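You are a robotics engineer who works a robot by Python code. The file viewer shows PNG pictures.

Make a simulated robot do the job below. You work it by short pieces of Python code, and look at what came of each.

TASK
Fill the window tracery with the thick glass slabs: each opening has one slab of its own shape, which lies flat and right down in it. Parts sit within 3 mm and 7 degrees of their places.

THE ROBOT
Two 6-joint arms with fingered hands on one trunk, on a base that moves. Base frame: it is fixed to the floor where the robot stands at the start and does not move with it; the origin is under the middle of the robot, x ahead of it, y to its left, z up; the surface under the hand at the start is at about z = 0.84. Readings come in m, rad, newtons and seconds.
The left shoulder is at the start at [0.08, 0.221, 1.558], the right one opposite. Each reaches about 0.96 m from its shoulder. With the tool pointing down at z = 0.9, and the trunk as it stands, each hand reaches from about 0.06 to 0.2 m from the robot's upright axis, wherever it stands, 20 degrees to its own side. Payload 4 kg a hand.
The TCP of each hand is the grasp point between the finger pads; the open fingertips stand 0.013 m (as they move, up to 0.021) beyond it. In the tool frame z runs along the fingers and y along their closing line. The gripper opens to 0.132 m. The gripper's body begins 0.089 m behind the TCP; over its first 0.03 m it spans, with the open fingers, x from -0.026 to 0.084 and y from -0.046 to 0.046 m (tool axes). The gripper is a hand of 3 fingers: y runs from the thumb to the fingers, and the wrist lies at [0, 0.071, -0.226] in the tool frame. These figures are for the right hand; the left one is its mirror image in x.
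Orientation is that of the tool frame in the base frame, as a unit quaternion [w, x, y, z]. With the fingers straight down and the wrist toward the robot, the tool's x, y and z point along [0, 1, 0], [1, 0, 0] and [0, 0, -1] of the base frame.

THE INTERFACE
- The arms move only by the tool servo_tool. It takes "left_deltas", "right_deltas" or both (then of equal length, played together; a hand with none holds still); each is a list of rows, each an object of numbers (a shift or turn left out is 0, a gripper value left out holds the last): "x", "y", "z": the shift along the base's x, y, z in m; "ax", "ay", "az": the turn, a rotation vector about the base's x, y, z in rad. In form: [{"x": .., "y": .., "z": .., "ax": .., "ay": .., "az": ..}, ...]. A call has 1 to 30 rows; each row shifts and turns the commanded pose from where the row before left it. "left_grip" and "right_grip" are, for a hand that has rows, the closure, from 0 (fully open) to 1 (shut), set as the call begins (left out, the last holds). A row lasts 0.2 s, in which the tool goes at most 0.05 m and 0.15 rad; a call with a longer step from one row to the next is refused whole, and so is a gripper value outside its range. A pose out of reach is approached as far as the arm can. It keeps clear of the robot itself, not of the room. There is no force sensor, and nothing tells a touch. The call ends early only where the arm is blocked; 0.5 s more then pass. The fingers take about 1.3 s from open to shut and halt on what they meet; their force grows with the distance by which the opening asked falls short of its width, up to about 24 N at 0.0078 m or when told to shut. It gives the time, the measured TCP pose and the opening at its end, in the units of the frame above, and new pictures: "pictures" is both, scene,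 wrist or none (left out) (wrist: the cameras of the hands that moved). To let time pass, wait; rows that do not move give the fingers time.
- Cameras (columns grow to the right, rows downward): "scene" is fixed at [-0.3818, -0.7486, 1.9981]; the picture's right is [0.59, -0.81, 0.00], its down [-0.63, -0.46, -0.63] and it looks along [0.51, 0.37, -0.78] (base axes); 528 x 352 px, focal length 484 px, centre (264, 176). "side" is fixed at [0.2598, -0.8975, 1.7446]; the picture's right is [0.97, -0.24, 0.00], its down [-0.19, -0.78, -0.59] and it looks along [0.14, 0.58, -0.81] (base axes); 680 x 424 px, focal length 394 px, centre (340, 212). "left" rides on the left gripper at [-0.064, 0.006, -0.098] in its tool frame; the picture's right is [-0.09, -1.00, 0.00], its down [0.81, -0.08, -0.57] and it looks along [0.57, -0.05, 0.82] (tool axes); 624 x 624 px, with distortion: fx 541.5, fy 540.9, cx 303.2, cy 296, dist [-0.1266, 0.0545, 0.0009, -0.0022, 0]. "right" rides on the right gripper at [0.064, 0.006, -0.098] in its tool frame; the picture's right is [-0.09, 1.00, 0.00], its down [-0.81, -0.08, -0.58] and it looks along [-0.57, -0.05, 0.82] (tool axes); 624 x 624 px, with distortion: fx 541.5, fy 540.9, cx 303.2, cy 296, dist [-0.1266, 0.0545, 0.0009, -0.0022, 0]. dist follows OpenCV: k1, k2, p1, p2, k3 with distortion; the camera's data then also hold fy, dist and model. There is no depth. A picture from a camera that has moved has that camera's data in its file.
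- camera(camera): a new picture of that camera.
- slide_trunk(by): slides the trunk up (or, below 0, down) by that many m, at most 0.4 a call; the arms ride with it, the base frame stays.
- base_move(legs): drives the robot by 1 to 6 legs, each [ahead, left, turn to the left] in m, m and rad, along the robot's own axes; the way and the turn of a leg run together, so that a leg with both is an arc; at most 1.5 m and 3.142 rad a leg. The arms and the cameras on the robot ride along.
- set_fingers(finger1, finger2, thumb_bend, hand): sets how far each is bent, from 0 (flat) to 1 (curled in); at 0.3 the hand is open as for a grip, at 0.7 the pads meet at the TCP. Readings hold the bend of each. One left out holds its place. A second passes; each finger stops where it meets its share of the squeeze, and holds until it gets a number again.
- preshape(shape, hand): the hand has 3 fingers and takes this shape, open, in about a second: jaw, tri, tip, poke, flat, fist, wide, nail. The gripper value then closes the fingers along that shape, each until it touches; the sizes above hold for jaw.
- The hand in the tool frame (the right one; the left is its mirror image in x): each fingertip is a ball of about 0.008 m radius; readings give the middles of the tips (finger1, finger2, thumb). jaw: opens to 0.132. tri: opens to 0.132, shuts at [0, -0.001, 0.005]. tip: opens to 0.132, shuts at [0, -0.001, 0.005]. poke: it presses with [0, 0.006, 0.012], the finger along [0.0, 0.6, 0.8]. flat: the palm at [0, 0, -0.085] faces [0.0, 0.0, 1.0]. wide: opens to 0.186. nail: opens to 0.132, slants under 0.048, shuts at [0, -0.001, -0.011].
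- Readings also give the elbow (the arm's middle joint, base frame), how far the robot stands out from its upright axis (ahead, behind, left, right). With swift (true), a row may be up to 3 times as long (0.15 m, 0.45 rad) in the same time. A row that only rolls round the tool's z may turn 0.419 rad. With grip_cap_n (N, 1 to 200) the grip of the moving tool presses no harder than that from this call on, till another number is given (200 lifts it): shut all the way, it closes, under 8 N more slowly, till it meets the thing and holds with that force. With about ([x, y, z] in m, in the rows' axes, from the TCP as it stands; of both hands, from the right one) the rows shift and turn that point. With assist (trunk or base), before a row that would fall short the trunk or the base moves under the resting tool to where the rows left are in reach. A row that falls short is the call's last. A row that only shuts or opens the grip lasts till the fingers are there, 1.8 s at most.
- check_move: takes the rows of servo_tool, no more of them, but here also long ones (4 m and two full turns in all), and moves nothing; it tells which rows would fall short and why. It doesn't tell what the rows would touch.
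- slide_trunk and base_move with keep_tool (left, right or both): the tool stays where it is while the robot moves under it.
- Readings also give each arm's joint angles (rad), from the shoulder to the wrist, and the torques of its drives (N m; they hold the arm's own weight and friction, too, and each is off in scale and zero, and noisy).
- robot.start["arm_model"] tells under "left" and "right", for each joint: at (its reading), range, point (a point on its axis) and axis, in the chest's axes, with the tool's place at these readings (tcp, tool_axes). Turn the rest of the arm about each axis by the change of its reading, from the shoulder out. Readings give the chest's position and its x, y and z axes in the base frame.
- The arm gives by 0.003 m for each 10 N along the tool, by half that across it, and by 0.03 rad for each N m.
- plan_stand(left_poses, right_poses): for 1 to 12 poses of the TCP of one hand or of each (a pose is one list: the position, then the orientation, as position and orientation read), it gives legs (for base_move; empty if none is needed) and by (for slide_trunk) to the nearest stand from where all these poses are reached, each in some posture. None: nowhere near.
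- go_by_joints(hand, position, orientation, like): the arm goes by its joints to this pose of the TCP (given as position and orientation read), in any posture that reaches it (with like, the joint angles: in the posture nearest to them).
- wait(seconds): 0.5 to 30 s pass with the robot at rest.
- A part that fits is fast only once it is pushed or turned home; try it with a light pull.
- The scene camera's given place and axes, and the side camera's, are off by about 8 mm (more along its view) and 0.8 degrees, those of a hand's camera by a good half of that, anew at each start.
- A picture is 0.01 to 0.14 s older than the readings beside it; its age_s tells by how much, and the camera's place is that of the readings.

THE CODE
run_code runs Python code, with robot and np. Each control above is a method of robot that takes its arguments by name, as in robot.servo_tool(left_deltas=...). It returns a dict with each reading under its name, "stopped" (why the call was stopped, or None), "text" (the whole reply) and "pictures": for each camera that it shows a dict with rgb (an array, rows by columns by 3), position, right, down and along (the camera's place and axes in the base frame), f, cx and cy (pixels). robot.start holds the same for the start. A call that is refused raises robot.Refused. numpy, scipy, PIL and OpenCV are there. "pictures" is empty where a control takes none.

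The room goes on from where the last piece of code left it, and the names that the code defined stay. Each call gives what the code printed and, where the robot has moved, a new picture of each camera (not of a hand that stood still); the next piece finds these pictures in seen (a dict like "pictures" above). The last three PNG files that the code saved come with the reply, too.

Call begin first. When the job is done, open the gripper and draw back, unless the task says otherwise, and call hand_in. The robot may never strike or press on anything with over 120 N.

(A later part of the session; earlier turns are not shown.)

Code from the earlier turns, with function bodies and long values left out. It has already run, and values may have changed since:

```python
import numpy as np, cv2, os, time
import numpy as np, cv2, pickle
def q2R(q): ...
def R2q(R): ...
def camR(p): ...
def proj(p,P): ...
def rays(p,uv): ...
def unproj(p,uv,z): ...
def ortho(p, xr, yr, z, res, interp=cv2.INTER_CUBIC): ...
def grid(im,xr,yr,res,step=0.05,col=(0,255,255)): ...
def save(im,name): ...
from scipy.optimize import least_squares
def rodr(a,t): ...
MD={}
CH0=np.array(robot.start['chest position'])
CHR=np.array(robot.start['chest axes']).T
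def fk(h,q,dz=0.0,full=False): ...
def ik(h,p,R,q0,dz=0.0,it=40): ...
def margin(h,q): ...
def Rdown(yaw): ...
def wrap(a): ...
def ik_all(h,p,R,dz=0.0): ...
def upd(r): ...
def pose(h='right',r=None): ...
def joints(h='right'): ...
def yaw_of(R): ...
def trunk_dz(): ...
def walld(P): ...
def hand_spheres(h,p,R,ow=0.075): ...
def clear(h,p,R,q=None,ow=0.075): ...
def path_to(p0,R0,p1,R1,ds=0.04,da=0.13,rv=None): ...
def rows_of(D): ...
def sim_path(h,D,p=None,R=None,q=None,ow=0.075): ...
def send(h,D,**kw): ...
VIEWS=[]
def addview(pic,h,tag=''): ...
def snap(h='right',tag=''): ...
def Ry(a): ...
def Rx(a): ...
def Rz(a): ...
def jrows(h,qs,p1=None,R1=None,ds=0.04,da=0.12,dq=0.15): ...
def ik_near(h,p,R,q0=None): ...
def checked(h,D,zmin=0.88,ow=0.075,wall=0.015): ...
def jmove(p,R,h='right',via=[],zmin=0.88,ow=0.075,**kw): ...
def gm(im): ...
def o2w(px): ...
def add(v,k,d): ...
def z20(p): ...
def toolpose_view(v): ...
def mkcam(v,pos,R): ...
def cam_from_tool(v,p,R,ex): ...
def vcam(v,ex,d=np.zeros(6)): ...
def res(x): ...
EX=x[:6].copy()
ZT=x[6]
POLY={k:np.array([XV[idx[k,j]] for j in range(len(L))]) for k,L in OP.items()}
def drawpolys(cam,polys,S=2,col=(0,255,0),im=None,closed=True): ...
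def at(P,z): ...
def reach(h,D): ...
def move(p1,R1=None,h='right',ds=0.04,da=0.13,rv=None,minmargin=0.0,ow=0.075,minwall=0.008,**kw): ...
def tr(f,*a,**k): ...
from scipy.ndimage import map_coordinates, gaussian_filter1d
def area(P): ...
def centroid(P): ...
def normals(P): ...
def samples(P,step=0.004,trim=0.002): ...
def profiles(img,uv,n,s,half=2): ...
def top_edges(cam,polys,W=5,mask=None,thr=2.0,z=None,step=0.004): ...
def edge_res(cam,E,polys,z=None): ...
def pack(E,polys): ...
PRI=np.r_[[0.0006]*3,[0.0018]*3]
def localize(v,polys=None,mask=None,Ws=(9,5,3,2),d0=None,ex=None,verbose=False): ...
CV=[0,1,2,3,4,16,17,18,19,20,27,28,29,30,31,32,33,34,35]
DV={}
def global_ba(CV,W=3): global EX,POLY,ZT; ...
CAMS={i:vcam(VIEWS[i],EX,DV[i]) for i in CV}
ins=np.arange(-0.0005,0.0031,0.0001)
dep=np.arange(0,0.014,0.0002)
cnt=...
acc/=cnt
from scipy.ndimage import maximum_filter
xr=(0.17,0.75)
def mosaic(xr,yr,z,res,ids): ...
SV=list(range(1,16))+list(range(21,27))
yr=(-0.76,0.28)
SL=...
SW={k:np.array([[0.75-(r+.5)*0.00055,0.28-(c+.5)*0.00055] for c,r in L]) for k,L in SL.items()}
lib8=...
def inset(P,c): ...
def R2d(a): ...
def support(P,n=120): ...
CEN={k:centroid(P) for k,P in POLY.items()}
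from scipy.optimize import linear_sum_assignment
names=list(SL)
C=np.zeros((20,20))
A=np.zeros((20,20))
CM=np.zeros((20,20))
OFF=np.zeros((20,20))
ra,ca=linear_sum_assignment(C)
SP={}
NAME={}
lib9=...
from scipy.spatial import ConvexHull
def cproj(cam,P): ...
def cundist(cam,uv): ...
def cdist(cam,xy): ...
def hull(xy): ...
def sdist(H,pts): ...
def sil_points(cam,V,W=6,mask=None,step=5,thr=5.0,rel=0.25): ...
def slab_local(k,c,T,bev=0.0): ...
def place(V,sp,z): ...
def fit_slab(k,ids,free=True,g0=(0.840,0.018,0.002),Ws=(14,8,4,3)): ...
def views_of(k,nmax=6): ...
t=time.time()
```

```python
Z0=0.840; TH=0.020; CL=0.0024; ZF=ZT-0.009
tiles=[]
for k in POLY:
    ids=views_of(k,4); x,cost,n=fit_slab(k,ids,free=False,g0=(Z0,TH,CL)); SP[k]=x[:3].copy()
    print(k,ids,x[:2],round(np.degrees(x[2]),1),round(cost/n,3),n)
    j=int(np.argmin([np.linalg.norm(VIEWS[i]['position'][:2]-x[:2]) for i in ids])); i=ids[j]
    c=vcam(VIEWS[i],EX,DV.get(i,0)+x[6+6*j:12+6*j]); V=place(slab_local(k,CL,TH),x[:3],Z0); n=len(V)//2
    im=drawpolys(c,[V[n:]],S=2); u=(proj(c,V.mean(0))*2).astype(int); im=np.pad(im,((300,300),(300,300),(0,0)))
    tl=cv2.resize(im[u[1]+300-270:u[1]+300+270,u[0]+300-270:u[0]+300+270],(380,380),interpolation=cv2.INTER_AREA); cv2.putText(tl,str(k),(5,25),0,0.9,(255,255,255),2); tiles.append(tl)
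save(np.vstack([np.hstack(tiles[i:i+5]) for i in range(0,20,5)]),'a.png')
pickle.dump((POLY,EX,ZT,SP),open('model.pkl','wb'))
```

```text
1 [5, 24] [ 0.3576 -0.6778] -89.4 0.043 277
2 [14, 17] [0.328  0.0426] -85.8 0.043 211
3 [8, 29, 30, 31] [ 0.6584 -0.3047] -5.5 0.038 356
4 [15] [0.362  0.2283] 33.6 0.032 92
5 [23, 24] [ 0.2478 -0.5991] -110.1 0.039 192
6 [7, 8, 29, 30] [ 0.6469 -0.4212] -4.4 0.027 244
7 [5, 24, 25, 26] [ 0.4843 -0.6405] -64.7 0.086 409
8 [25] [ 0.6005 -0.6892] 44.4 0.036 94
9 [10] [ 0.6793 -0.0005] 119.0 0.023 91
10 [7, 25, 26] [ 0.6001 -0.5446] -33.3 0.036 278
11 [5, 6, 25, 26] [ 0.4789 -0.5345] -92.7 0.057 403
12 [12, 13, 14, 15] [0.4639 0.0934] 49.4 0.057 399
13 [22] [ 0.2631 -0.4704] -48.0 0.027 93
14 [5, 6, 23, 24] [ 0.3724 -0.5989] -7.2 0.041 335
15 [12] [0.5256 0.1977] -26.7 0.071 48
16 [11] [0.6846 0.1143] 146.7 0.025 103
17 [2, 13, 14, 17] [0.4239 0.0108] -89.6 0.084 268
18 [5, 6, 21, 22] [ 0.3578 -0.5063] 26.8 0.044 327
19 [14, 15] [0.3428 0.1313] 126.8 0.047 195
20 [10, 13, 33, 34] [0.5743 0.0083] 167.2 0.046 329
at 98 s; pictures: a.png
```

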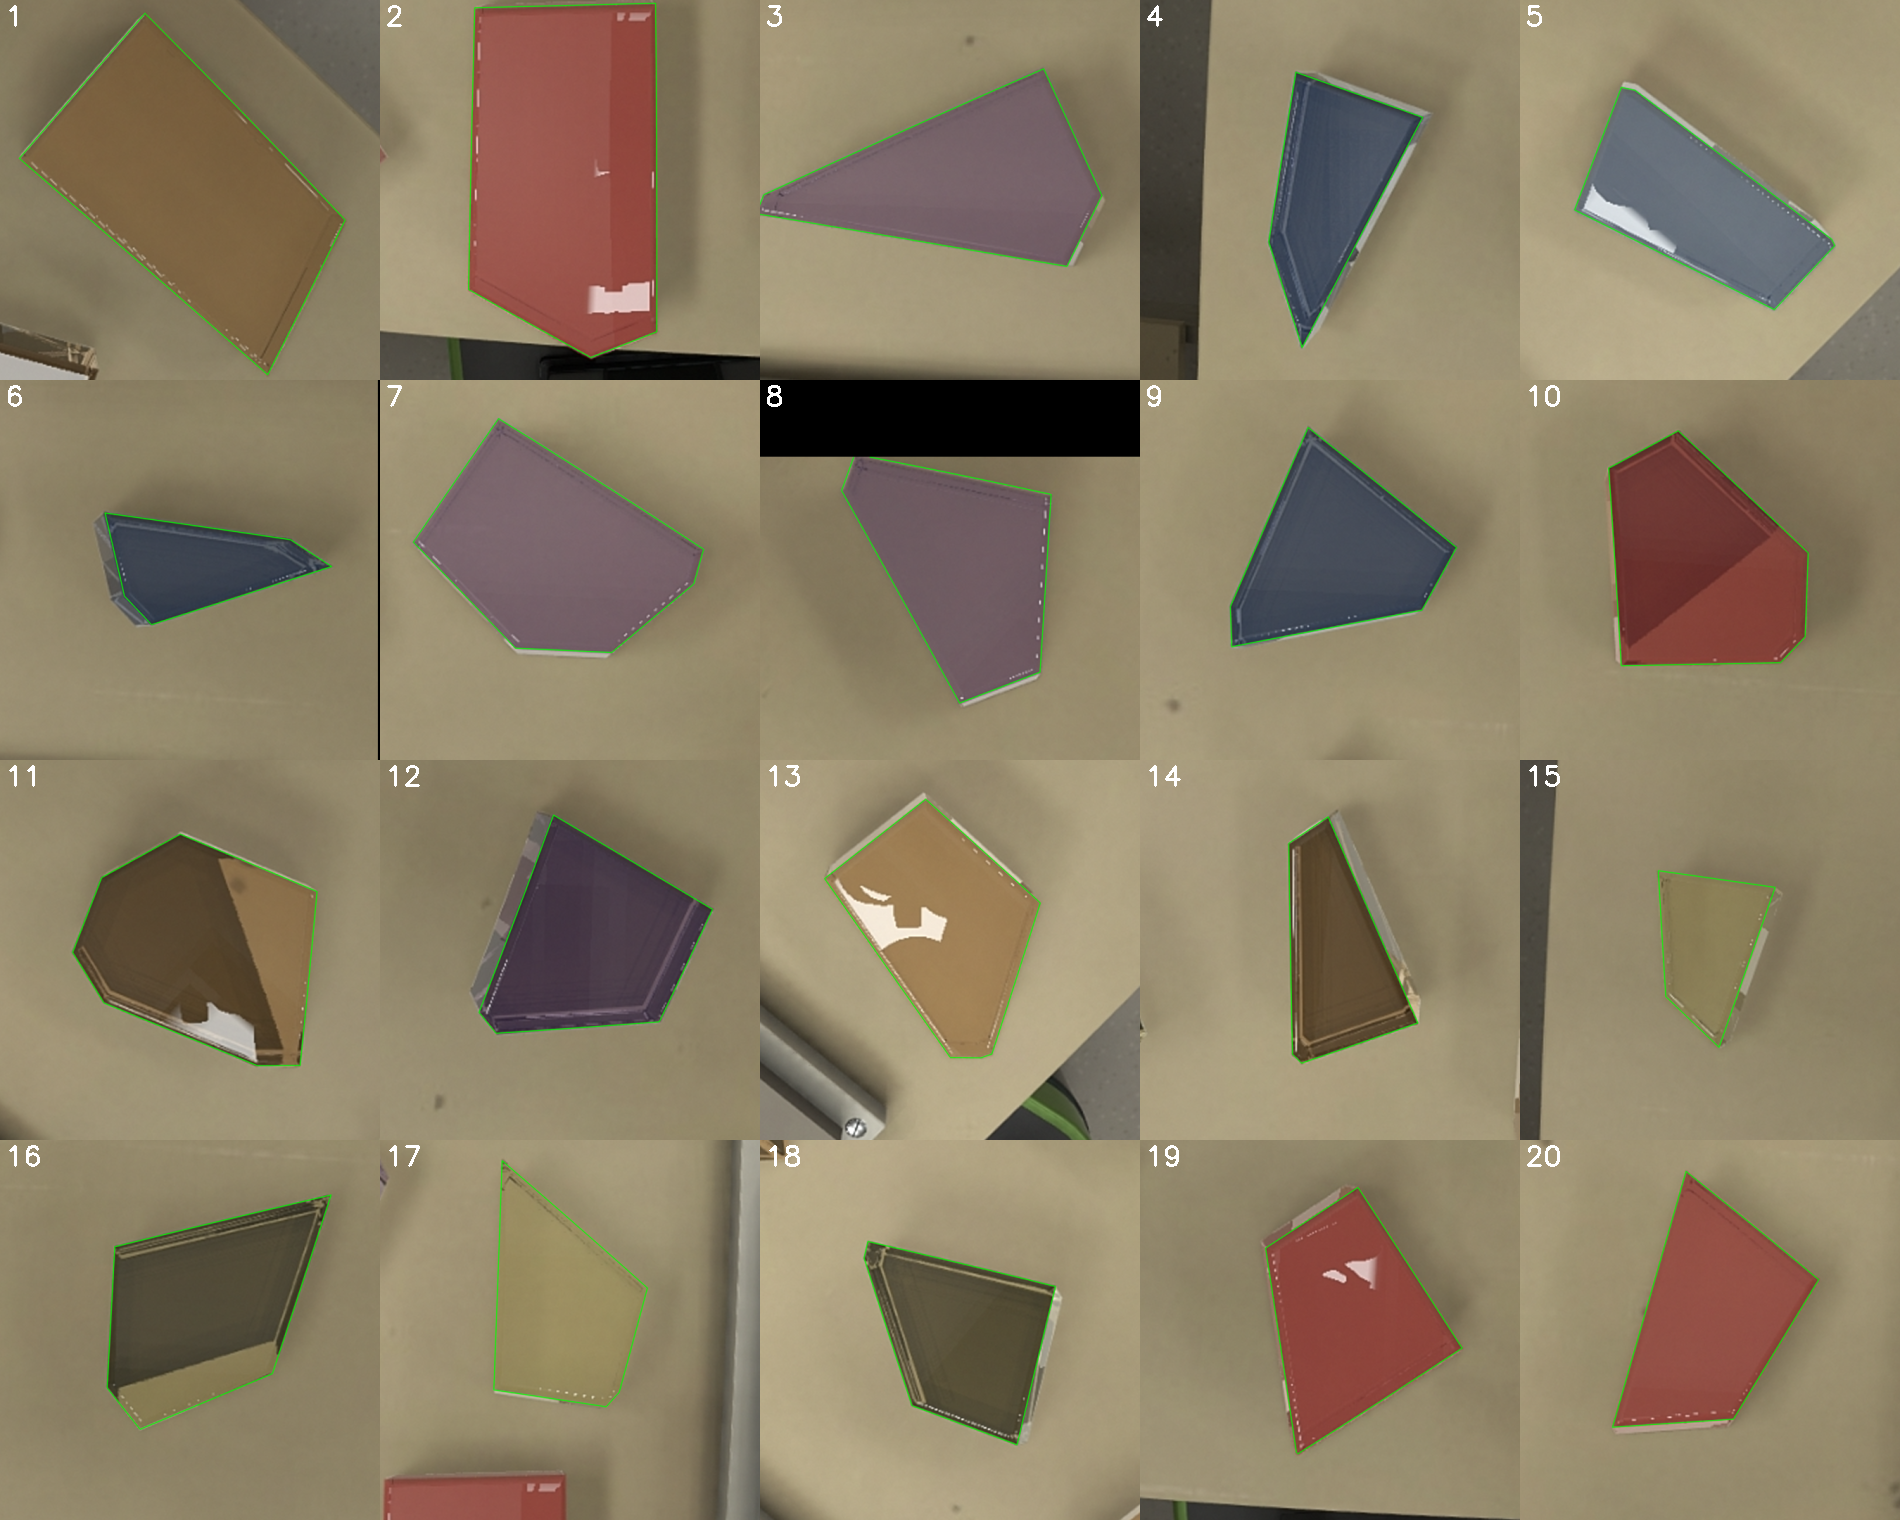

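```python
move((0.42,-0.25,0.96),Rdown(np.radians(100)),ow=0.105)
Z6=[np.zeros(6)]
ims=[]
for shp in('jaw','tri','tip','nail'):
    upd(robot.preshape(shape=shp,hand='right'))
    for g in((0.3,0.45,0.55,0.65,0.75,0.85) if shp=='jaw' else (0.6,0.75)):
        r=send('right',Z6,right_grip=g); print(shp,g,r['right_width'],r['right_bend'],np.array(r['right_fingertips']).ravel()*1000,r['time_s'])
        if g in(0.65,0.6): v=snap(tag=shp); ims.append(drawpolys(vcam(v,EX),[[v['mp']+v['mR']@(t+0.008*np.array([np.cos(a)*0.82,np.sin(a),np.cos(a)*0.57])) for a in np.linspace(0,6.28,20)] for t in v['tips']],S=1))
upd(robot.preshape(shape='jaw',hand='right'))
save(np.vstack([np.hstack(ims[:2]),np.hstack(ims[2:])]),'a.png')
```

```text
jaw 0.3 0.0917 [0.43, 0.43, 0.42] [ 12.1  52.8   4.5 -11.8  52.9   4.3  -0.2 -54.3   3.8] 101.5
jaw 0.45 0.0717 [0.48, 0.48, 0.49] [ 12.3  44.    5.3 -12.3  43.3   4.9   0.1 -45.5   3.7] 102.5
jaw 0.55 0.0582 [0.52, 0.52, 0.52] [ 11.8  36.9   5.5 -12.3  37.3   4.5  -0.4 -38.3   4. ] 103.6
jaw 0.65 0.0459 [0.56, 0.56, 0.56] [ 11.7  29.9   3.6 -11.7  30.2   5.7  -0.5 -32.6   3.4] 104.8
jaw 0.75 0.034 [0.6, 0.6, 0.6] [ 12.6  23.8   5.6 -12.1  25.5   5.1  -0.7 -25.4   3.2] 106.3
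jaw 0.85 0.0201 [0.65, 0.65, 0.64] [ 12.1  17.7   4.6 -12.1  16.    4.   -0.4 -16.8   3.4] 107.5
tri 0.6 0.0526 [0.54, 0.54, 0.54] [ 11.5  34.    5.6 -12.   34.4   4.4   0.3 -33.6   4.4] 110.0
tri 0.75 0.0329 [0.6, 0.6, 0.6] [ 11.1  23.2   4.4 -12.8  25.1   5.4   0.2 -25.6   3.6] 111.6
tip 0.6 0.0517 [0.54, 0.54, 0.54] [ 12.2  34.3   5.  -11.7  35.1   5.1   0.1 -35.    3.6] 114.4
tip 0.75 0.0316 [0.6, 0.6, 0.6] [ 12.1  23.5   5.7 -11.   24.2   6.    0.4 -24.7   4. ] 116.3
nail 0.6 0.0417 [0.6, 0.6, 0.48] [ 11.3  29.2  -6.4 -11.8  29.3  -7.2   0.2 -27.6  -9.5] 119.3
nail 0.75 0.0335 [0.65, 0.65, 0.48] [ 11.7  23.8 -10.7 -12.5  23.7 -11.1  -0.3 -24.7 -11.9] 121.4
at 122 s; pictures: scene, right, side, a.png
```

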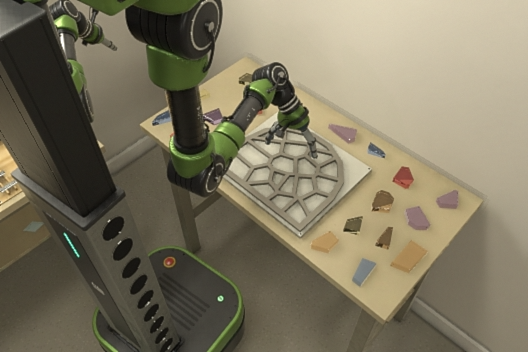

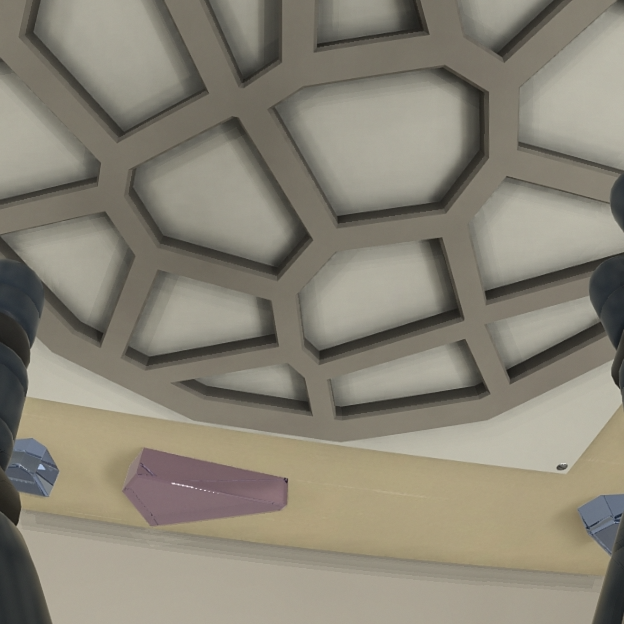

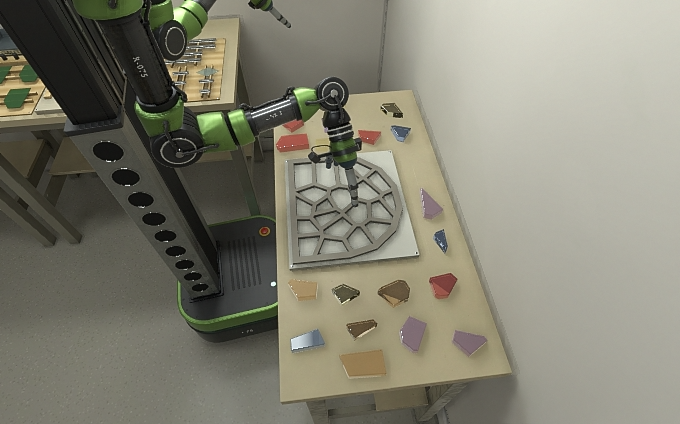

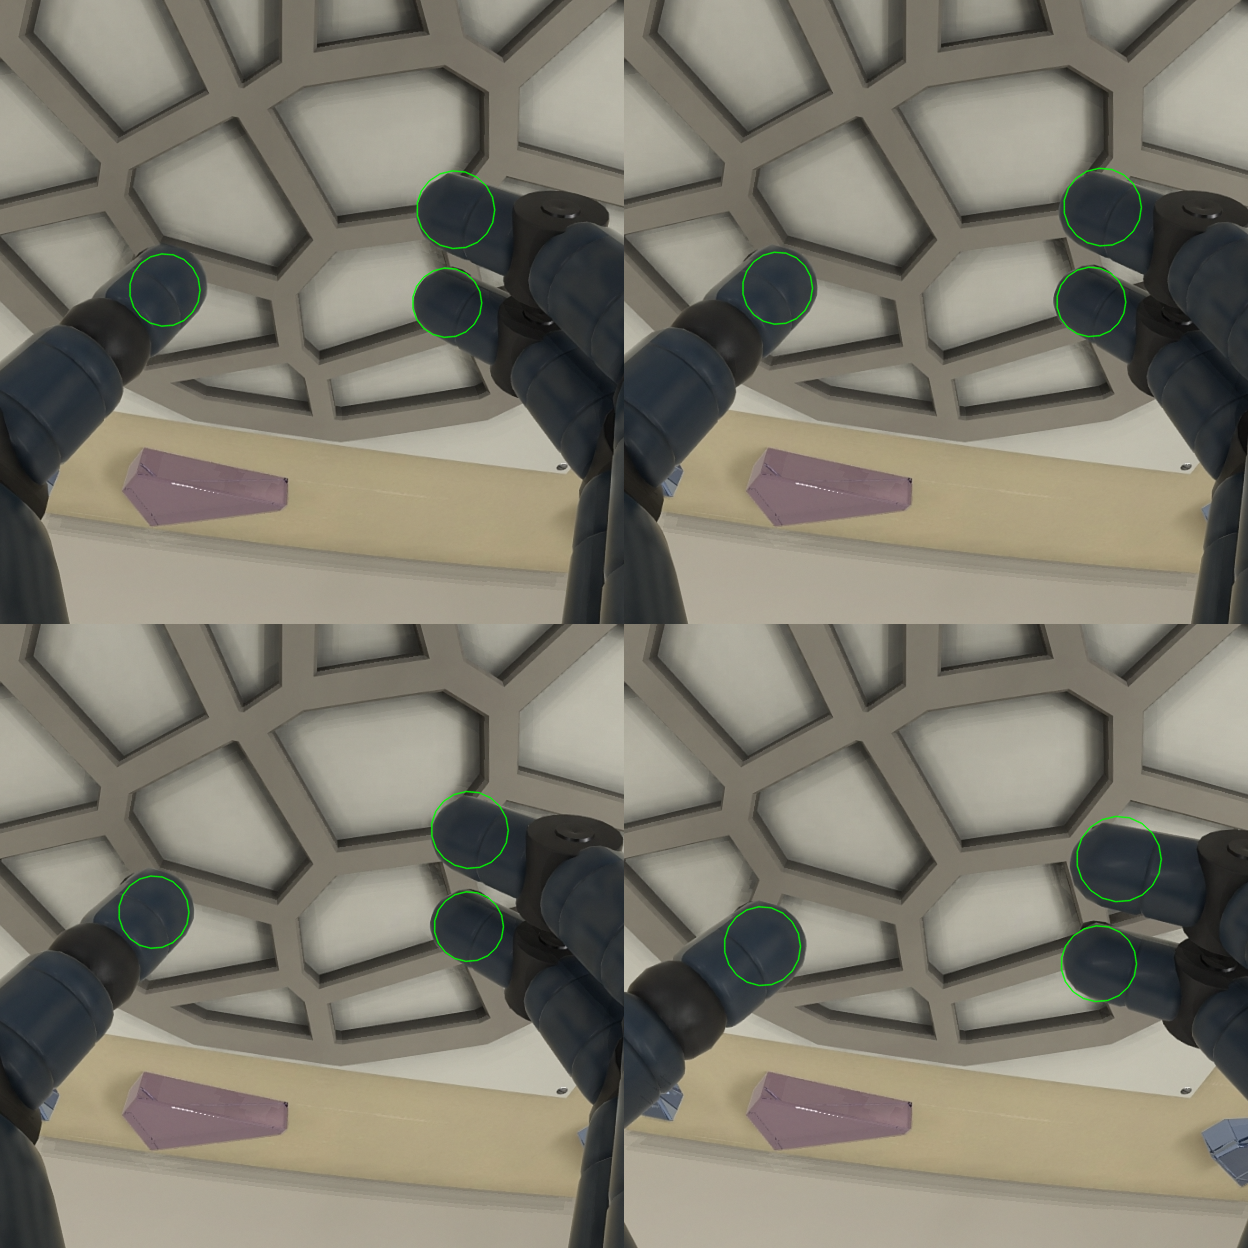

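```python
lib10=r'''
RF,RT=0.0082,0.009
SLAB={k:inset(POLY[k],CL) for k in POLY}
def pdist(P,pts):
    pts=np.atleast_2d(pts); a=P; b=np.roll(P,-1,0); e=b-a
    t=np.clip(((pts[:,None]-a)*e).sum(2)/(e*e).sum(1),0,1); c=a+t[...,None]*e; d=np.linalg.norm(pts[:,None]-c,axis=2)
    j=d.argmin(1); dd=d[np.arange(len(pts)),j]
    return np.where(sdist(P,pts)<0,-dd,dd)
def ball_contact(Q,x,r,sg):
    # Q in tool xy; ball on the line x comes from sg*y. returns centre y, contact, normal, distance from corner
    N=normals(Q); best=None
    for j in range(len(Q)):
        a,b=Q[j],Q[(j+1)%len(Q)]; n=N[j]
        if n[1]*sg>1e-6:
            y=((n@a)+r-n[0]*x)/n[1]; c=np.array([x,y])-r*n; L=np.linalg.norm(b-a); t=(c-a)@(b-a)/L
            if 0<=t<=L and(best is None or y*sg>best[0]*sg): best=(y,c,n,min(t,L-t))
        if abs(a[0]-x)<r:
            y=a[1]+sg*np.sqrt(r*r-(a[0]-x)**2)
            if best is None or y*sg>best[0]*sg+1e-7: best=(y,a,(np.array([x,y])-a)/r,0.0)
    return best
def grasp_eval(k,psi,u):
    B=Rdown(psi)[:2,:2]; Q=(SLAB[k]-CEN[k])@B
    cs=[ball_contact(Q,u+0.012,RF,1),ball_contact(Q,u-0.012,RF,1),ball_contact(Q,u,RT,-1)]
    if any(c is None for c in cs): return None
    ang=np.array([np.arctan2(c[2][0],abs(c[2][1])) for c in cs])
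    yf=0.5*(cs[0][0]+cs[1][0]); w=yf-cs[2][0]-RF-RT; yc=0.5*(yf-RF+cs[2][0]+RT)
    tips=np.array([[u+0.012,cs[0][0]],[u-0.012,cs[1][0]],[u,cs[2][0]]])
    cp=np.array([c[1] for c in cs]); mid=0.5*(cp[0]+cp[1]); dl=(mid-cp[2])/np.linalg.norm(mid-cp[2])
    com=abs(dl[0]*cp[2][1]-dl[1]*cp[2][0])
    return dict(k=k,psi=psi,u=u,ang=ang,w=w,yc=yc,tips=tips@B.T+CEN[k],tipl=tips-[u,yc],corner=min(c[3] for c in cs),com=com,c=np.array([u,yc])@B.T+CEN[k],dy=cs[0][0]-cs[1][0],yd=B[:,1])
def tip_gaps(g,others,extra=0.0):
    # free room around each fingertip (beyond its own radius), swept outward by extra
    out={}
    for j,P in others.items():
        d=[]
        for i,(r,sg) in enumerate(((RF,1),(RF,1),(RT,-1))):
            d.append(pdist(P,np.array([g['tips'][i],g['tips'][i]+sg*extra*g['yd']])).min()-r)
        out[j]=np.array(d)
    return out
'''
open('lib10.py','w').write(lib10); exec(lib10)
NB={k:[j for j in POLY if j!=k and min(pdist(POLY[j],POLY[k]).min(),pdist(POLY[k],POLY[j]).min())<0.03] for k in POLY}
GR={}
for k in POLY:
    L=[]
    for pd in range(-180,180,3):
        for u in np.arange(-0.010,0.0101,0.002):
            g=grasp_eval(k,np.radians(pd),u)
            if g is None or g['w']>0.105 or np.abs(g['ang']).max()>np.radians(30) or g['corner']<0.002 or g['com']>0.009: continue
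            gaps=tip_gaps(g,{j:SLAB[j] for j in NB[k]},0.003)
            g['conf']=frozenset(j for j,d in gaps.items() if d.min()<0.002); g['tconf']=frozenset(j for j,d in gaps.items() if d[2]<0.002)
            g['amax']=np.degrees(np.abs(g['ang']).max()); g['q']=g['amax']+g['com']*1000*1.0+max(0,0.005-g['corner'])*2000
            L.append(g)
    GR[k]=L; d={}
    for g in L:
        key=(g['conf'],g['tconf'])
        if key not in d or g['q']<d[key]['q']: d[key]=g
    print(k,'mass %.0f g'%(abs(area(SLAB[k]))*TH*2.5e6),'rot %.0f'%np.degrees(SP[k][2]))
    for g in sorted(d.values(),key=lambda g:g['q'])[:7]: print('   psi %4.0f u %3.0f w %3.0f ang %s com %.1f cor %.1f'%(np.degrees(g['psi']),g['u']*1e3,g['w']*1e3,np.degrees(g['ang']).round(),g['com']*1e3,g['corner']*1e3),sorted(g['conf']),'thumb',sorted(g['tconf']))
```

```text
[2] thumb [2]
   psi   90 u  -2 w  87 ang [ -8.  -8. -10.] com 0.7 cor 7.1 [16] thumb [16]
   psi  -90 u   2 w  87 ang [10. 10.  8.] com 0.7 cor 5.9 [16] thumb []
2 mass 253 g rot -86
   psi  171 u   0 w  53 ang [-2. -2. -1.] com 0.2 cor 22.6 [1, 3] thumb [3]
   psi   -9 u   0 w  53 ang [1. 1. 2.] com 0.2 cor 34.6 [1, 3] thumb [1]
   psi   93 u  -4 w 102 ang [-11. -11. -11.] com 2.4 cor 5.9 [11] thumb [11]
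   psi -114 u  -2 w  96 ang [-14. -14. -16.] com 0.3 cor 6.9 [16] thumb []
   psi   69 u   4 w  95 ang [13. 13. 17.] com 1.7 cor 4.7 [16] thumb [16]
   psi -102 u   6 w  98 ang [ 26. -26.  -4.] com 6.4 cor 5.0 [11, 16] thumb []
3 mass 153 g rot -6
   psi -171 u  -2 w  39 ang [-17. -17. -15.] com 0.4 cor 16.5 [2, 4] thumb [4]
   psi    9 u   2 w  39 ang [15. 15. 17.] com 0.4 cor 17.7 [2, 4] thumb [2]
   psi   54 u  -6 w  59 ang [-30. -30. -11.] com 2.7 cor 4.7 [4, 11] thumb [11]
   psi  -87 u   0 w  95 ang [ 23. -28.  24.] com 1.2 cor 2.5 [7, 11] thumb []
   psi  144 u  10 w  54 ang [28. 28. 28.] com 6.1 cor 5.6 [2, 7] thumb [7]
4 mass 91 g rot 34
   psi   33 u   2 w  29 ang [9. 9. 9.] com 0.6 cor 7.5 [3] thumb [3]
   psi -147 u  -2 w  29 ang [-9. -9. -9.] com 0.7 cor 18.0 [3] thumb []
5 mass 116 g rot -110
   psi -159 u   0 w  33 ang [6. 6. 4.] com 0.7 cor 16.7 [7] thumb []
   psi   21 u   0 w  33 ang [-4. -4. -6.] com 0.7 cor 20.9 [7] thumb [7]
   psi  114 u   2 w  71 ang [ 9.  9. 11.] com 0.6 cor 5.7 [4, 6] thumb [6]
6 mass 57 g rot -4
   psi    6 u  -2 w  22 ang [-14. -14. -12.] com 0.1 cor 14.2 [8] thumb [8]
   psi -174 u   2 w  22 ang [12. 12. 14.] com 0.1 cor 4.3 [8] thumb []
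   psi  -30 u  10 w  28 ang [22. 22. 16.] com 7.1 cor 3.9 [7] thumb [7]
7 mass 155 g rot -65
   psi   21 u   0 w  50 ang [6. 6. 7.] com 1.0 cor 8.4 [5, 11] thumb [11]
   psi  108 u   2 w  66 ang [8. 8. 8.] com 0.8 cor 6.3 [3, 8] thumb [8]
   psi -162 u  -6 w  49 ang [-4. -4. -9.] com 5.0 cor 4.3 [5, 11] thumb [5]
   psi  -72 u   2 w  67 ang [-8. -8. -8.] com 3.2 cor 2.0 [3, 8] thumb [3]
   psi   42 u  -6 w  50 ang [-15. -15. -15.] com 3.7 cor 5.1 [5, 10] thumb [10]
   psi  129 u -10 w  72 ang [-13. -13.  -5.] com 8.6 cor 4.7 [3, 6] thumb [6]
   psi -144 u   0 w  49 ang [ 21. -22.   9.] com 0.7 cor 7.7 [5, 10, 11] thumb [5]
8 mass 118 g rot 44
   psi    3 u   2 w  43 ang [15. 15. 17.] com 0.4 cor 12.3 [6, 10] thumb [10]
   psi  -96 u  -4 w  59 ang [-17. -17. -16.] com 1.6 cor 5.1 [7, 9] thumb [7]
   psi -180 u  -6 w  40 ang [-14. -14. -18.] com 3.6 cor 6.0 [6, 10] thumb [6]
   psi   42 u  -4 w  44 ang [-24. -24. -25.] com 0.5 cor 9.2 [6, 9] thumb [9]
   psi  144 u  10 w  60 ang [22. 22. -4.] com 8.3 cor 4.7 [10] thumb []
   psi -135 u  10 w  38 ang [22. 22. 27.] com 6.4 cor 4.9 [6, 9] thumb [6]
9 mass 110 g rot 119
   psi  -60 u   0 w  50 ang [3. 3. 3.] com 0.4 cor 4.2 [10] thumb [10]
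   psi   42 u   4 w  46 ang [25. 25. 26.] com 0.3 cor 11.1 [8, 12] thumb [12]
   psi -138 u  -4 w  46 ang [-26. -26. -25.] com 0.3 cor 4.5 [8, 12] thumb [8]
   psi  -84 u   4 w  45 ang [27. 27. 29.] com 0.0 cor 6.4 [8] thumb [8]
   psi  177 u   2 w  58 ang [19. 19. 29.] com 1.4 cor 4.0 [12] thumb []
   psi   96 u   4 w  49 ang [ 21. -29. -27.] com 6.1 cor 4.9 [8, 10] thumb []
   psi   93 u -10 w  38 ang [-26. -26. -30.] com 6.0 cor 4.9 [8] thumb []
10 mass 140 g rot -33
   psi  120 u   2 w  54 ang [3. 3. 3.] com 1.6 cor 4.4 [9, 11] thumb [9]
   psi -135 u  -4 w  64 ang [-15. -15. -12.] com 2.0 cor 4.3 [7, 13] thumb [7]
   psi  144 u  -4 w  49 ang [-21. -21. -22.] com 0.8 cor 5.7 [8, 11] thumb [8]
   psi    9 u  -4 w  53 ang [-23. -23. -21.] com 0.8 cor 7.9 [8, 13] thumb [13]
   psi  -81 u  -4 w  56 ang [ 18. -24. -24.] com 1.8 cor 4.3 [9, 11, 12] thumb [11]
   psi  -36 u  10 w  44 ang [22. 22. 21.] com 6.8 cor 5.0 [8, 11] thumb [11]
   psi -171 u   8 w  50 ang [21. 21. 23.] com 4.7 cor 4.4 [8, 13] thumb [8]
11 mass 164 g rot -93
   psi -165 u   0 w  53 ang [-1. -1.  1.] com 0.0 cor 10.0 [7, 15] thumb [7]
   psi   15 u   0 w  53 ang [-1. -1.  1.] com 0.0 cor 6.7 [7, 15] thumb [15]
   psi  -66 u   2 w  66 ang [ 9.  9. 10.] com 0.6 cor 8.8 [2, 10] thumb [2]
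   psi  -45 u  -6 w  63 ang [-12. -12. -22.] com 3.5 cor 5.0 [10, 16] thumb [16]
   psi  174 u  -6 w  55 ang [ 20. -17. -20.] com 4.6 cor 4.2 [7, 15, 16] thumb [7]
   psi   39 u   2 w  57 ang [ 26. -25.  25.] com 0.0 cor 5.3 [3, 7, 15] thumb [15]
   psi  129 u   0 w  63 ang [ 28. -25.   6.] com 0.6 cor 6.1 [2, 10, 16] thumb [10]
12 mass 128 g rot 49
   psi   15 u   0 w  51 ang [1. 1. 3.] com 0.3 cor 14.8 [9, 20] thumb [20]
   psi -165 u   2 w  51 ang [-3. -3. -1.] com 2.3 cor 4.8 [9, 20] thumb [9]
   psi  -66 u  -2 w  51 ang [-18. -18. -16.] com 0.5 cor 6.6 [13] thumb [13]
   psi  114 u   2 w  51 ang [16. 16. 18.] com 0.5 cor 8.6 [13] thumb []
   psi  -96 u   6 w  62 ang [12. 12.  9.] com 4.4 cor 2.5 [10] thumb [10]
   psi  102 u  -8 w  56 ang [ 28. -27.   6.] com 8.5 cor 3.1 [10, 13] thumb []
13 mass 131 g rot -48
   psi  123 u  -2 w  44 ang [-7. -7. -7.] com 0.9 cor 13.5 [12, 14] thumb [12]
   psi  -57 u   6 w  43 ang [7. 7. 7.] com 4.9 cor 5.5 [12, 14] thumb [14]
   psi -132 u   2 w  60 ang [19. 19. 18.] com 0.7 cor 6.0 [10, 20] thumb [10]
   psi   90 u   4 w  47 ang [26. 26. 23.] com 0.4 cor 4.6 [14, 20] thumb [20]
   psi   45 u -10 w  55 ang [-15. -15. -22.] com 7.2 cor 4.4 [10, 20] thumb [20]
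   psi   12 u  10 w  71 ang [18. 18. 21.] com 7.2 cor 3.8 [10, 18] thumb [18]
   psi   15 u  10 w  71 ang [15. 15. 24.] com 7.2 cor 2.1 [10, 18, 19] thumb [18, 19]
14 mass 80 g rot -7
   psi  -75 u   2 w  27 ang [11. 11. 12.] com 0.3 cor 12.5 [13, 15] thumb [15]
   psi  105 u  -2 w  27 ang [-12. -12. -11.] com 0.3 cor 14.7 [13, 15] thumb [13]
   psi -159 u   0 w  62 ang [  3.   3. -16.] com 0.8 cor 4.3 [11, 18] thumb [11]
15 mass 53 g rot -27
   psi  -75 u  -2 w  26 ang [-12. -12. -11.] com 0.3 cor 6.7 [14, 16] thumb [16]
   psi  105 u   0 w  27 ang [11. 11. 12.] com 1.7 cor 5.6 [14, 16] thumb [14]
   psi    0 u   6 w  37 ang [14. 14. 21.] com 3.4 cor 3.2 [11, 17] thumb [17]
16 mass 131 g rot 147
   psi -132 u   0 w  47 ang [-6. -6. -4.] com 0.7 cor 6.1 [2, 17] thumb [2]
   psi  108 u   0 w  51 ang [-8. -8. -8.] com 1.2 cor 4.4 [1, 15] thumb [15]
   psi   45 u  -4 w  48 ang [7. 7. 3.] com 4.7 cor 5.0 [2, 17] thumb [17]
   psi  -72 u   6 w  49 ang [8. 8. 8.] com 4.8 cor 4.8 [1, 15] thumb [1]
   psi   72 u   2 w  48 ang [ 28. -20.  30.] com 0.3 cor 5.5 [1, 2, 17] thumb [17]
17 mass 98 g rot -90
   psi  165 u   0 w  41 ang [7. 7. 6.] com 1.0 cor 7.0 [15] thumb [15]
   psi   60 u  -2 w  49 ang [-17. -17. -16.] com 0.5 cor 5.8 [16, 18] thumb [18]
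   psi  -15 u  -8 w  39 ang [-6. -6. -7.] com 7.0 cor 3.1 [15] thumb []
   psi  -21 u  -6 w  40 ang [  0.   0. -13.] com 4.8 cor 2.1 [14, 15] thumb []
   psi -162 u  -4 w  39 ang [-26. -26. -25.] com 0.4 cor 4.6 [16] thumb [16]
   psi -117 u  10 w  44 ang [13. 13. 20.] com 7.4 cor 3.3 [16, 18] thumb [16]
   psi  150 u  10 w  40 ang [22. 22. -9.] com 8.6 cor 4.8 [14, 15] thumb [14, 15]
18 mass 92 g rot 27
   psi -102 u   0 w  42 ang [4. 4. 2.] com 0.5 cor 7.8 [17, 19] thumb [17]
   psi   81 u   6 w  43 ang [-5. -5. -1.] com 6.4 cor 3.3 [17, 19] thumb [19]
   psi    9 u   2 w  42 ang [15. 15. 17.] com 0.3 cor 6.5 [14] thumb []
   psi -174 u  -6 w  40 ang [-14. -14. -18.] com 3.6 cor 5.6 [14] thumb [14]
   psi   -6 u  -6 w  48 ang [30. -3.  2.] com 7.0 cor 2.2 [13, 14] thumb []
19 mass 118 g rot 127
   psi   81 u   0 w  55 ang [ 1.  1. -1.] com 0.0 cor 9.4 [18] thumb []
   psi  -99 u  -6 w  55 ang [ 1.  1. -1.] com 6.0 cor 3.4 [18] thumb [18]
   psi  -21 u  -2 w  43 ang [-11. -11. -13.] com 0.2 cor 15.1 [20] thumb []
   psi  159 u   2 w  43 ang [13. 13. 11.] com 0.2 cor 7.0 [20] thumb [20]
20 mass 117 g rot 167
   psi   75 u  -2 w  39 ang [-8. -8. -7.] com 0.8 cor 10.1 [13] thumb []
   psi -105 u   2 w  39 ang [7. 7. 8.] com 0.8 cor 22.1 [13] thumb [13]
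   psi  171 u  -4 w  60 ang [-23. -23. -21.] com 0.8 cor 7.8 [12, 19] thumb [12]
   psi   -9 u   2 w  62 ang [21. 21. 23.] com 1.2 cor 3.9 [12, 19] thumb [19]
at 122 s; pictures: none, as the robot has not moved
```

```python
def feas_yaws(h,xy,zs=(0.859,0.905),ow=0.045):
    out={}
    for yd in range(-180,180,6):
        R=Rdown(np.radians(yd)); m=9; w=9; qq=None
        for z in zs:
            p=np.r_[xy,z]; best=None
            for s in ([0,0.2,0,1.4,0.6,-1.4,1.5],[0,0.2,0,1.4,-0.6,-1.4,-1.5]) if qq is None else (qq,):
                s=np.array(s,float)
                if qq is None:
                    sh=-0.22 if h=='right' else 0.22; az=np.arctan2(xy[1]-sh,xy[0]-0.08); s[0]=-az if h=='right' else az
                q,ok=ik(h,p,R,s,0,30); q=wrap(q)
                if ok and q[5]<0 and q[3]>0: best=q; break
            if best is None: m=-9; break
            qq=best; m=min(m,margin(h,qq)); w=min(w,clear(h,p,R,qq,ow)[0])
        out[yd]=(m,w,qq)
    return out
def ranges(F):
    s=''.join(('#' if m>0.04 else '+') if m>0.0 and w>0.015 else ('w' if m>0 else '.') for m,w,q in F.values()); return s
t=time.time(); FP={};FQ={}
print(' '*12+'-180           -90            0              90')
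for k in POLY:
    for h in('right','left'):
        if h=='left' and SP[k][1]<-0.35: continue
        FP[h,k]=feas_yaws(h,SP[k][:2]); FQ[h,k]=feas_yaws(h,CEN[k],(0.874,0.905))
        print('%2d %5s   '%(k,h),ranges(FP[h,k]),' ',ranges(FQ[h,k]),'%4.0f'%np.degrees(SP[k][2]))
print(time.time()-t)
```

```text
-180           -90            0              90
 1 right    ######.............................###############..########   ####.+###################...................+###############  -89
 2 right    #######+.####################+.................+############   ##+.####################+.................+#################  -86
 2  left    ###############...................+###################.#####   #################++.......++########################..######  -86
 3 right    #####www..........................................########..   ##.+####################+................+##################   -6
 3  left    ............................................................   ############......................##################..######   -6
 4 right    #########..###############.............................#####   ##.+#####################+.............+####################   34
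 4  left    .+###################+..................+###################   #########.............................###############..#####   34
 5 right    ###########+...............+####################+.+#########   ..#######################+++.......++####################### -110
 6 right    ###.................................................####+.##   +########################+++++++++#########################.   -4
 7 right    ##..........................................########..######   .+####################+...............+#####################  -65
 8 right    ............................................................   ######################+............+######################..   44
 9 right    ............................................................   ####################+.............+######################.+#  119
 9  left    ............................................................   ............................................................  119
10 right    .....................................................#..#...   ####################+................+####################..  -33
11 right    ##############.....................##################..#####   .+###################+.................+####################  -93
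12 right    ######..#####################.................##############   ##################+................+####################..##   49
12  left    ###################+...............+####################+.##   ............................................................   49
13 right    ############...................####################.########   ##################+..................####################.+#  -48
14 right    ##################........#########################..#######   ###################...................+###################.+   -7
15 right    .....##.+#..................................................   .###################+..................+###################.  -27
15  left    .######################+............+######################.   #######...........................################..########  -27
16 right    ............................................................   #.+###################+..................+##################  147
16  left    ............................................................   ##################################################..########  147
17 right    #####..#####################+..............++###############   .###################+...................###################+  -90
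17  left    #################+...............+####################..####   #############..............######################..#########  -90
18 right    ##############+................+####################..######   #################+...................+###################.##   27
19 right    ########+.######################+.............+#############   ###############+...................###################+.####  127
19  left    #################+...................###################+.##   ...........................................#####..#####.....  127
20 right    ####.+#############...............................##########   ################+..................+###################.+###  167
20  left    ############.............................###############.+##   ............................................................  167
79.00411415100098
at 122 s; pictures: none, as the robot has not moved
```

```python
lib11=r'''
def aik(h,p,R,dz=0.0):
    m=MD[h]; pc=CHR.T@(np.asarray(p)-CH0-[0,0,dz]); Rc=CHR.T@R
    D=Rc@m['R'].T; w=pc+D@(m['pt'][5]-m['tcp'])
    s=m['pt'][1]; a1=m['ax'][0]; d=w-m['pt'][0]; d0=m['pt'][5]-m['pt'][0]
    pp=d-a1*(a1@d); p0=d0-a1*(a1@d0); t1=np.arctan2(a1@np.cross(p0,pp),p0@pp); R1=rodr(a1,t1)
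    w1=m['pt'][0]+R1.T@d-s; u=m['pt'][3]-s; f=m['pt'][5]-m['pt'][3]
    Lu,Lf,L=np.hypot(u[0],u[2]),np.hypot(f[0],f[2]),np.hypot(w1[0],w1[2])
    c=(L*L-Lu*Lu-Lf*Lf)/(2*Lu*Lf)
    if abs(c)>1: return None
    e=np.arccos(c); au=np.arctan2(u[2],u[0]); af=np.arctan2(f[2],f[0])
    t4=e-(af-au); t2=np.arctan2(w1[2],w1[0])-np.arctan2(Lf*np.sin(e),Lu+Lf*np.cos(e))-au
    Rw=(R1@rodr(m['ax'][1],t2)@rodr(m['ax'][3],t4)).T@D
    a5,a6,a7=m['ax'][4],m['ax'][5],m['ax'][6]; b=Rw@a7
    ang0=np.arctan2(a6@np.cross(a5,a7),a5@a7); t6=np.sign(ang0)*np.arccos(np.clip(a5@b,-1,1))-ang0
    R6=rodr(a6,t6); b0=R6@a7; u0=b0-a5*(a5@b0); u1=b-a5*(a5@b); t5=np.arctan2(a5@np.cross(u0,u1),u0@u1)
    R7=(rodr(a5,t5)@R6).T@Rw; t7=np.arctan2(a7@np.cross(a6,R7@a6),a6@R7@a6)
    return wrap(m['at']+np.array([t1,t2,0,t4,t5,t6,t7]))
def arm_clear(h,q,dz):
    pts=fk(h,q,dz,True)[2]
    return (walld(pts[3:6])-0.07).min(),pts[3][2]-0.08,pts[3]
def pose_ok(h,p,R,dz,ow=0.045):
    q=aik(h,p,R,dz)
    if q is None: return -9,0,None
    w,ez,el=arm_clear(h,q,dz); m=min(margin(h,q),q[3]-0.2)
    if ez<0.89: m=-1
    return m,min(w,clear(h,p,R,None,ow)[0]),q
'''
open('lib11.py','w').write(lib11); exec(lib11)
for h in('right','left'):
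    p,R=fk(h,joints(h)); print(aik(h,p,R),joints(h))
DZ=(0.02,-0.06,-0.12,-0.18,-0.24,-0.3)
def feas(h,xy,zs,yaw):
    R=Rdown(yaw); best=(-9,0,0)
    for dz in DZ:
        r=[pose_ok(h,np.r_[xy,z],R,dz) for z in zs]; m=min(a[0] for a in r); w=min(a[1] for a in r)
        if min(m,0.15)>min(best[0],0.15): best=(m,w,dz)
        if best[0]>0.15: break
    return best
t=time.time()
for k in POLY:
    for h in('right',):
        FP[h,k]={yd:feas(h,SP[k][:2],(0.859,0.905),np.radians(yd)) for yd in range(-180,180,6)}; FQ[h,k]={yd:feas(h,CEN[k],(0.874,0.905),np.radians(yd)) for yd in range(-180,180,6)}
        print('%2d %5s   '%(k,h),ranges(FP[h,k]),' ',ranges(FQ[h,k]),'%4.0f'%np.degrees(SP[k][2]))
print(time.time()-t)
```

```text
[-0.129 -0.14   0.     1.834 -0.707 -1.639 -1.682] [-0.129 -0.14   0.     1.834 -0.707 -1.639 -1.682]
[ 0.909 -0.311  0.     2.11   0.506 -1.398  0.787] [ 0.909 -0.311  0.     2.11   0.506 -1.398  0.787]
 1 right    ##############.............#######################.+########   ####.#####################+................+################  -89
 2 right    #######+.#####################+..............+##############   ###.#####################+...............+##################  -86
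 3 right    #####wwwwwwwwwwwwwww..................wwwwwww#############..   ##.+#####################+.............+####################   -6
 4 right    #########..######################+............+#############   ##.+#######################+++......++######################   34
 5 right    #############+...........+######################+.##########   ..########################################################## -110
 6 right    #####wwwwwwwwwwww....................wwwwwwwww##########..##   +########################.........#########################.   -4
 7 right    ##############..................####################..######   .+######################++..........+#######################  -65
 8 right    #######w...............................wwwww########+..#####   ########################+++....+++########################..   44
 9 right    ###..####wwwwwwwwwwwwwww....................+###############   ######################++........+########################.+#  119
10 right    ############wwww..................wwwwwwww############..####   #####################+..............+#####################..  -33
11 right    ###############+................+####################..#####   .+####################+...............+#####################  -93
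12 right    ######..####################..................+#############   ###################+.............+######################..##   49
13 right    #############+...............+#####################.########   ###################+...............+#####################.##  -48
14 right    #############.................#####################..#######   ####################+................+####################.+   -7
15 right    #######..##################++..................+############   .####################+................+####################.  -27
16 right    ####..#####wwwwwwwwww.............................##########   #.+####################+................+###################  147
17 right    #####..#######################+..........++#################   .####################+................+####################+  -90
18 right    ################+............+######################..######   ##################+.................+####################.##   27
19 right    ########+.########################+++.....++################   ################+................+#####################.####  127
20 right    ####.+####################.................#################   #################+...............+#####################.+###  167
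10.443445920944214
at 122 s; pictures: none, as the robot has not moved
```

```python
def slab_world(k,sp=None):
    sp=SP[k] if sp is None else sp
    return (SLAB[k]-CEN[k])@R2d(sp[2]).T+sp[:2]
BOARD=np.array([[0.6245,-0.068],[0.574,-0.452],[0.2395,-0.406],[0.288,-0.025]])
def to_pick(k,pts,sp=None):
    sp=SP[k] if sp is None else sp
    return (pts-CEN[k])@R2d(sp[2]).T+sp[:2]
def near(F,yaw):
    y=np.degrees(wrap(yaw)); a=int(np.floor(y/6)*6); b=a+6; b=b-360 if b>=180 else b
    A,B=F[a],F[b]
    ok=min(A[0],B[0])>0.04 and min(A[1],B[1])>0.018 and A[0]>0
    return ok,min(A[2],B[2])
CAND={}
for k in POLY:
    L=[]
    others={j:slab_world(j) for j in POLY if j!=k and np.linalg.norm(SP[j][:2]-SP[k][:2])<0.16}; others[0]=BOARD
    for g in GR[k]:
        o1,dz1=near(FP['right',k],g['psi']+SP[k][2]); o2,dz2=near(FQ['right',k],g['psi'])
        if not(o1 and o2): continue
        gp=dict(tips=to_pick(k,g['tips']),yd=R2d(SP[k][2])@g['yd']); gaps=tip_gaps(gp,others,0.008)
        g['pconf']=frozenset(j for j,d in gaps.items() if d.min()<0.004)
        if 0 in g['pconf']: continue
        q1=aik('right',np.r_[SP[k][:2],0.9],Rdown(g['psi']+SP[k][2]),dz1); q2=aik('right',np.r_[CEN[k],0.9],Rdown(g['psi']),dz2)
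        if q1 is None or q2 is None: continue
        g['cross']=q1[6]*q2[6]<0; g['dz']=(dz1,dz2)
        gp=tip_gaps(g,{j:SLAB[j] for j in NB[k]},0.0)
        g['pen']={j:np.clip((0.004-d)/0.004,0,1.5) for j,d in gp.items() if d.min()<0.004}
        g['base']=g['q']+max(0,g['amax']-17)*2+max(0,g['com']-0.004)*2000+(4 if g['cross'] else 0)+max(0,g['w']-0.075)*300
        L.append(g)
    d={}
    for g in L:
        key=(tuple(sorted((j,tuple((p*3).round())) for j,p in g['pen'].items())),g['pconf'])
        if key not in d or g['base']<d[key]['base']: d[key]=g
    CAND[k]=sorted(d.values(),key=lambda g:g['base'])[:40]; print(k,len(L),len(d),round(CAND[k][0]['base'],1),end=' | ')
from functools import lru_cache
def gcost(g,placed):
    if not g['pconf']<=placed: return 1e3
    p=np.zeros(3)
    for j,x in g['pen'].items():
        if j in placed: p=np.maximum(p,x)
    f=max(p[0],p[1]); t=p[2]
    return g['base']+22*f+20*t+25*f*t
REL={k:frozenset(NB[k])|frozenset(j for g in CAND[k] for j in g['pconf']) for k in POLY}
@lru_cache(None)
def best(k,placed):
    c=[gcost(g,placed) for g in CAND[k]]; i=int(np.argmin(c)); return c[i],i
def total(o,done=frozenset()):
    s=0; pl=set(done)
    for k in o: s+=best(k,frozenset(pl&REL[k]))[0]; pl.add(k)
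    return s
def anneal(items,done=frozenset(),n=30000,reps=4):
    rng=np.random.default_rng(0); bo=None
    for rep in range(reps):
        o=list(rng.permutation(items)); c=total(o,done)
        for it in range(n):
            T=12*(1-it/n)+0.2; o2=o.copy(); x=o2.pop(rng.integers(len(o))); o2.insert(rng.integers(len(o)),x); c2=total(o2,done)
            if c2<c or rng.random()<np.exp((c-c2)/T): o,c=o2,c2
            if bo is None or c<bo[0]: bo=(c,[int(a) for a in o])
    return bo
def show(o,done=frozenset()):
    pl=set(done); G={}
    for k in o:
        c,i=best(k,frozenset(pl&REL[k])); g=CAND[k][i]; G[k]=g
        print('%2d cost %4.0f psi %4.0f pickyaw %4.0f u %3.0f w %3.0f ang %s com %.1f cor %.1f cross %d dz %s'%(k,c,np.degrees(g['psi']),np.degrees(wrap(g['psi']+SP[k][2])),g['u']*1e3,g['w']*1e3,np.degrees(g['ang']).round(),g['com']*1e3,g['corner']*1e3,g['cross'],g['dz']),{j:p.round(1).tolist() for j,p in g['pen'].items() if j in pl},set(g['pconf']) or '')
        pl.add(k)
    return G
c,ORDER=anneal(list(POLY)); print(); print(c,ORDER); PLAN=show(ORDER)
```

```text
1 273 4 2.2 | 2 83 5 14.0 | 3 2 1 58.5 | 4 69 1 9.7 | 5 101 3 10.4 | 6 42 1 15.0 | 7 96 8 8.9 | 8 7 1 47.3 | 9 31 3 43.1 | 10 111 8 5.7 | 11 151 9 5.4 | 12 122 5 5.7 | 13 167 4 8.2 | 14 113 4 12.4 | 15 78 1 12.5 | 16 4 1 59.2 | 17 63 3 23.0 | 18 49 2 17.0 | 19 142 3 1.4 | 20 99 2 13.0 | 
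606.9548159765515 [20, 5, 15, 13, 6, 9, 4, 3, 14, 7, 18, 8, 16, 1, 12, 10, 17, 19, 11, 2]
20 cost   13 psi   75 pickyaw -118 u  -2 w  39 ang [-8. -8. -7.] com 0.8 cor 10.1 cross 1 dz (0.02, 0.02) {} 
 5 cost   10 psi -159 pickyaw   91 u   0 w  33 ang [6. 6. 4.] com 0.7 cor 16.7 cross 1 dz (0.02, 0.02) {} 
15 cost   13 psi  -75 pickyaw -102 u  -2 w  26 ang [-12. -12. -11.] com 0.3 cor 6.7 cross 0 dz (-0.06, 0.02) {} 
13 cost    8 psi  123 pickyaw   75 u  -2 w  44 ang [-7. -7. -7.] com 0.9 cor 13.5 cross 0 dz (0.02, 0.02) {} 
 6 cost   15 psi -174 pickyaw -178 u   2 w  22 ang [12. 12. 14.] com 0.1 cor 4.3 cross 0 dz (-0.06, 0.02) {} 
 9 cost   43 psi   42 pickyaw  161 u   4 w  46 ang [25. 25. 26.] com 0.3 cor 11.1 cross 0 dz (-0.12, 0.02) {} 
 4 cost   10 psi -147 pickyaw -113 u  -2 w  29 ang [-9. -9. -9.] com 0.7 cor 18.0 cross 0 dz (0.02, 0.02) {} 
 3 cost   58 psi  144 pickyaw  138 u   8 w  56 ang [28. 28. 28.] com 4.1 cor 3.3 cross 0 dz (-0.06, 0.02) {} 
14 cost   18 psi -159 pickyaw -166 u   0 w  62 ang [  3.   3. -16.] com 0.8 cor 4.3 cross 0 dz (0.02, 0.02) {} 
 7 cost   36 psi  108 pickyaw   43 u   2 w  66 ang [8. 8. 8.] com 0.8 cor 6.3 cross 0 dz (-0.12, 0.02) {3: [1.2, 1.2, 0.0]} 
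18 cost   17 psi   84 pickyaw  111 u   4 w  42 ang [-8. -8.  2.] com 4.4 cor 2.9 cross 0 dz (0.02, 0.02) {} 
 8 cost   47 psi  147 pickyaw -169 u  10 w  59 ang [19. 19. -1.] com 8.4 cor 3.1 cross 1 dz (-0.24, 0.02) {} 
16 cost   59 psi   72 pickyaw -141 u   2 w  48 ang [ 28. -20.  30.] com 0.3 cor 5.5 cross 1 dz (-0.12, 0.02) {} 
 1 cost    2 psi  171 pickyaw   82 u   0 w  50 ang [1. 1. 2.] com 0.2 cor 31.0 cross 0 dz (0.02, 0.02) {} 
12 cost   22 psi  -99 pickyaw  -50 u   4 w  62 ang [15. 15.  6.] com 2.4 cor 2.9 cross 0 dz (0.02, 0.02) {} 
10 cost   36 psi  120 pickyaw   87 u   2 w  54 ang [3. 3. 3.] com 1.6 cor 4.4 cross 0 dz (-0.06, 0.02) {9: [0.0, 0.0, 1.5]} 
17 cost   78 psi -162 pickyaw  108 u  -4 w  39 ang [-26. -26. -25.] com 0.4 cor 4.6 cross 1 dz (0.02, 0.02) {16: [0.0, 0.0, 1.5]} 
19 cost   29 psi   81 pickyaw -152 u   0 w  55 ang [ 1.  1. -1.] com 0.0 cor 9.4 cross 0 dz (0.02, 0.02) {18: [1.2, 1.2, 0.0]} 
11 cost   38 psi  -66 pickyaw -159 u   2 w  66 ang [ 9.  9. 10.] com 0.6 cor 8.8 cross 0 dz (0.02, 0.02) {10: [1.3, 1.2, 0.0]} 
 2 cost   54 psi -114 pickyaw  160 u  -2 w  96 ang [-14. -14. -16.] com 0.3 cor 6.9 cross 1 dz (0.02, 0.02) {16: [1.2, 1.2, 0.0]} {17}
at 122 s; pictures: none, as the robot has not moved
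```

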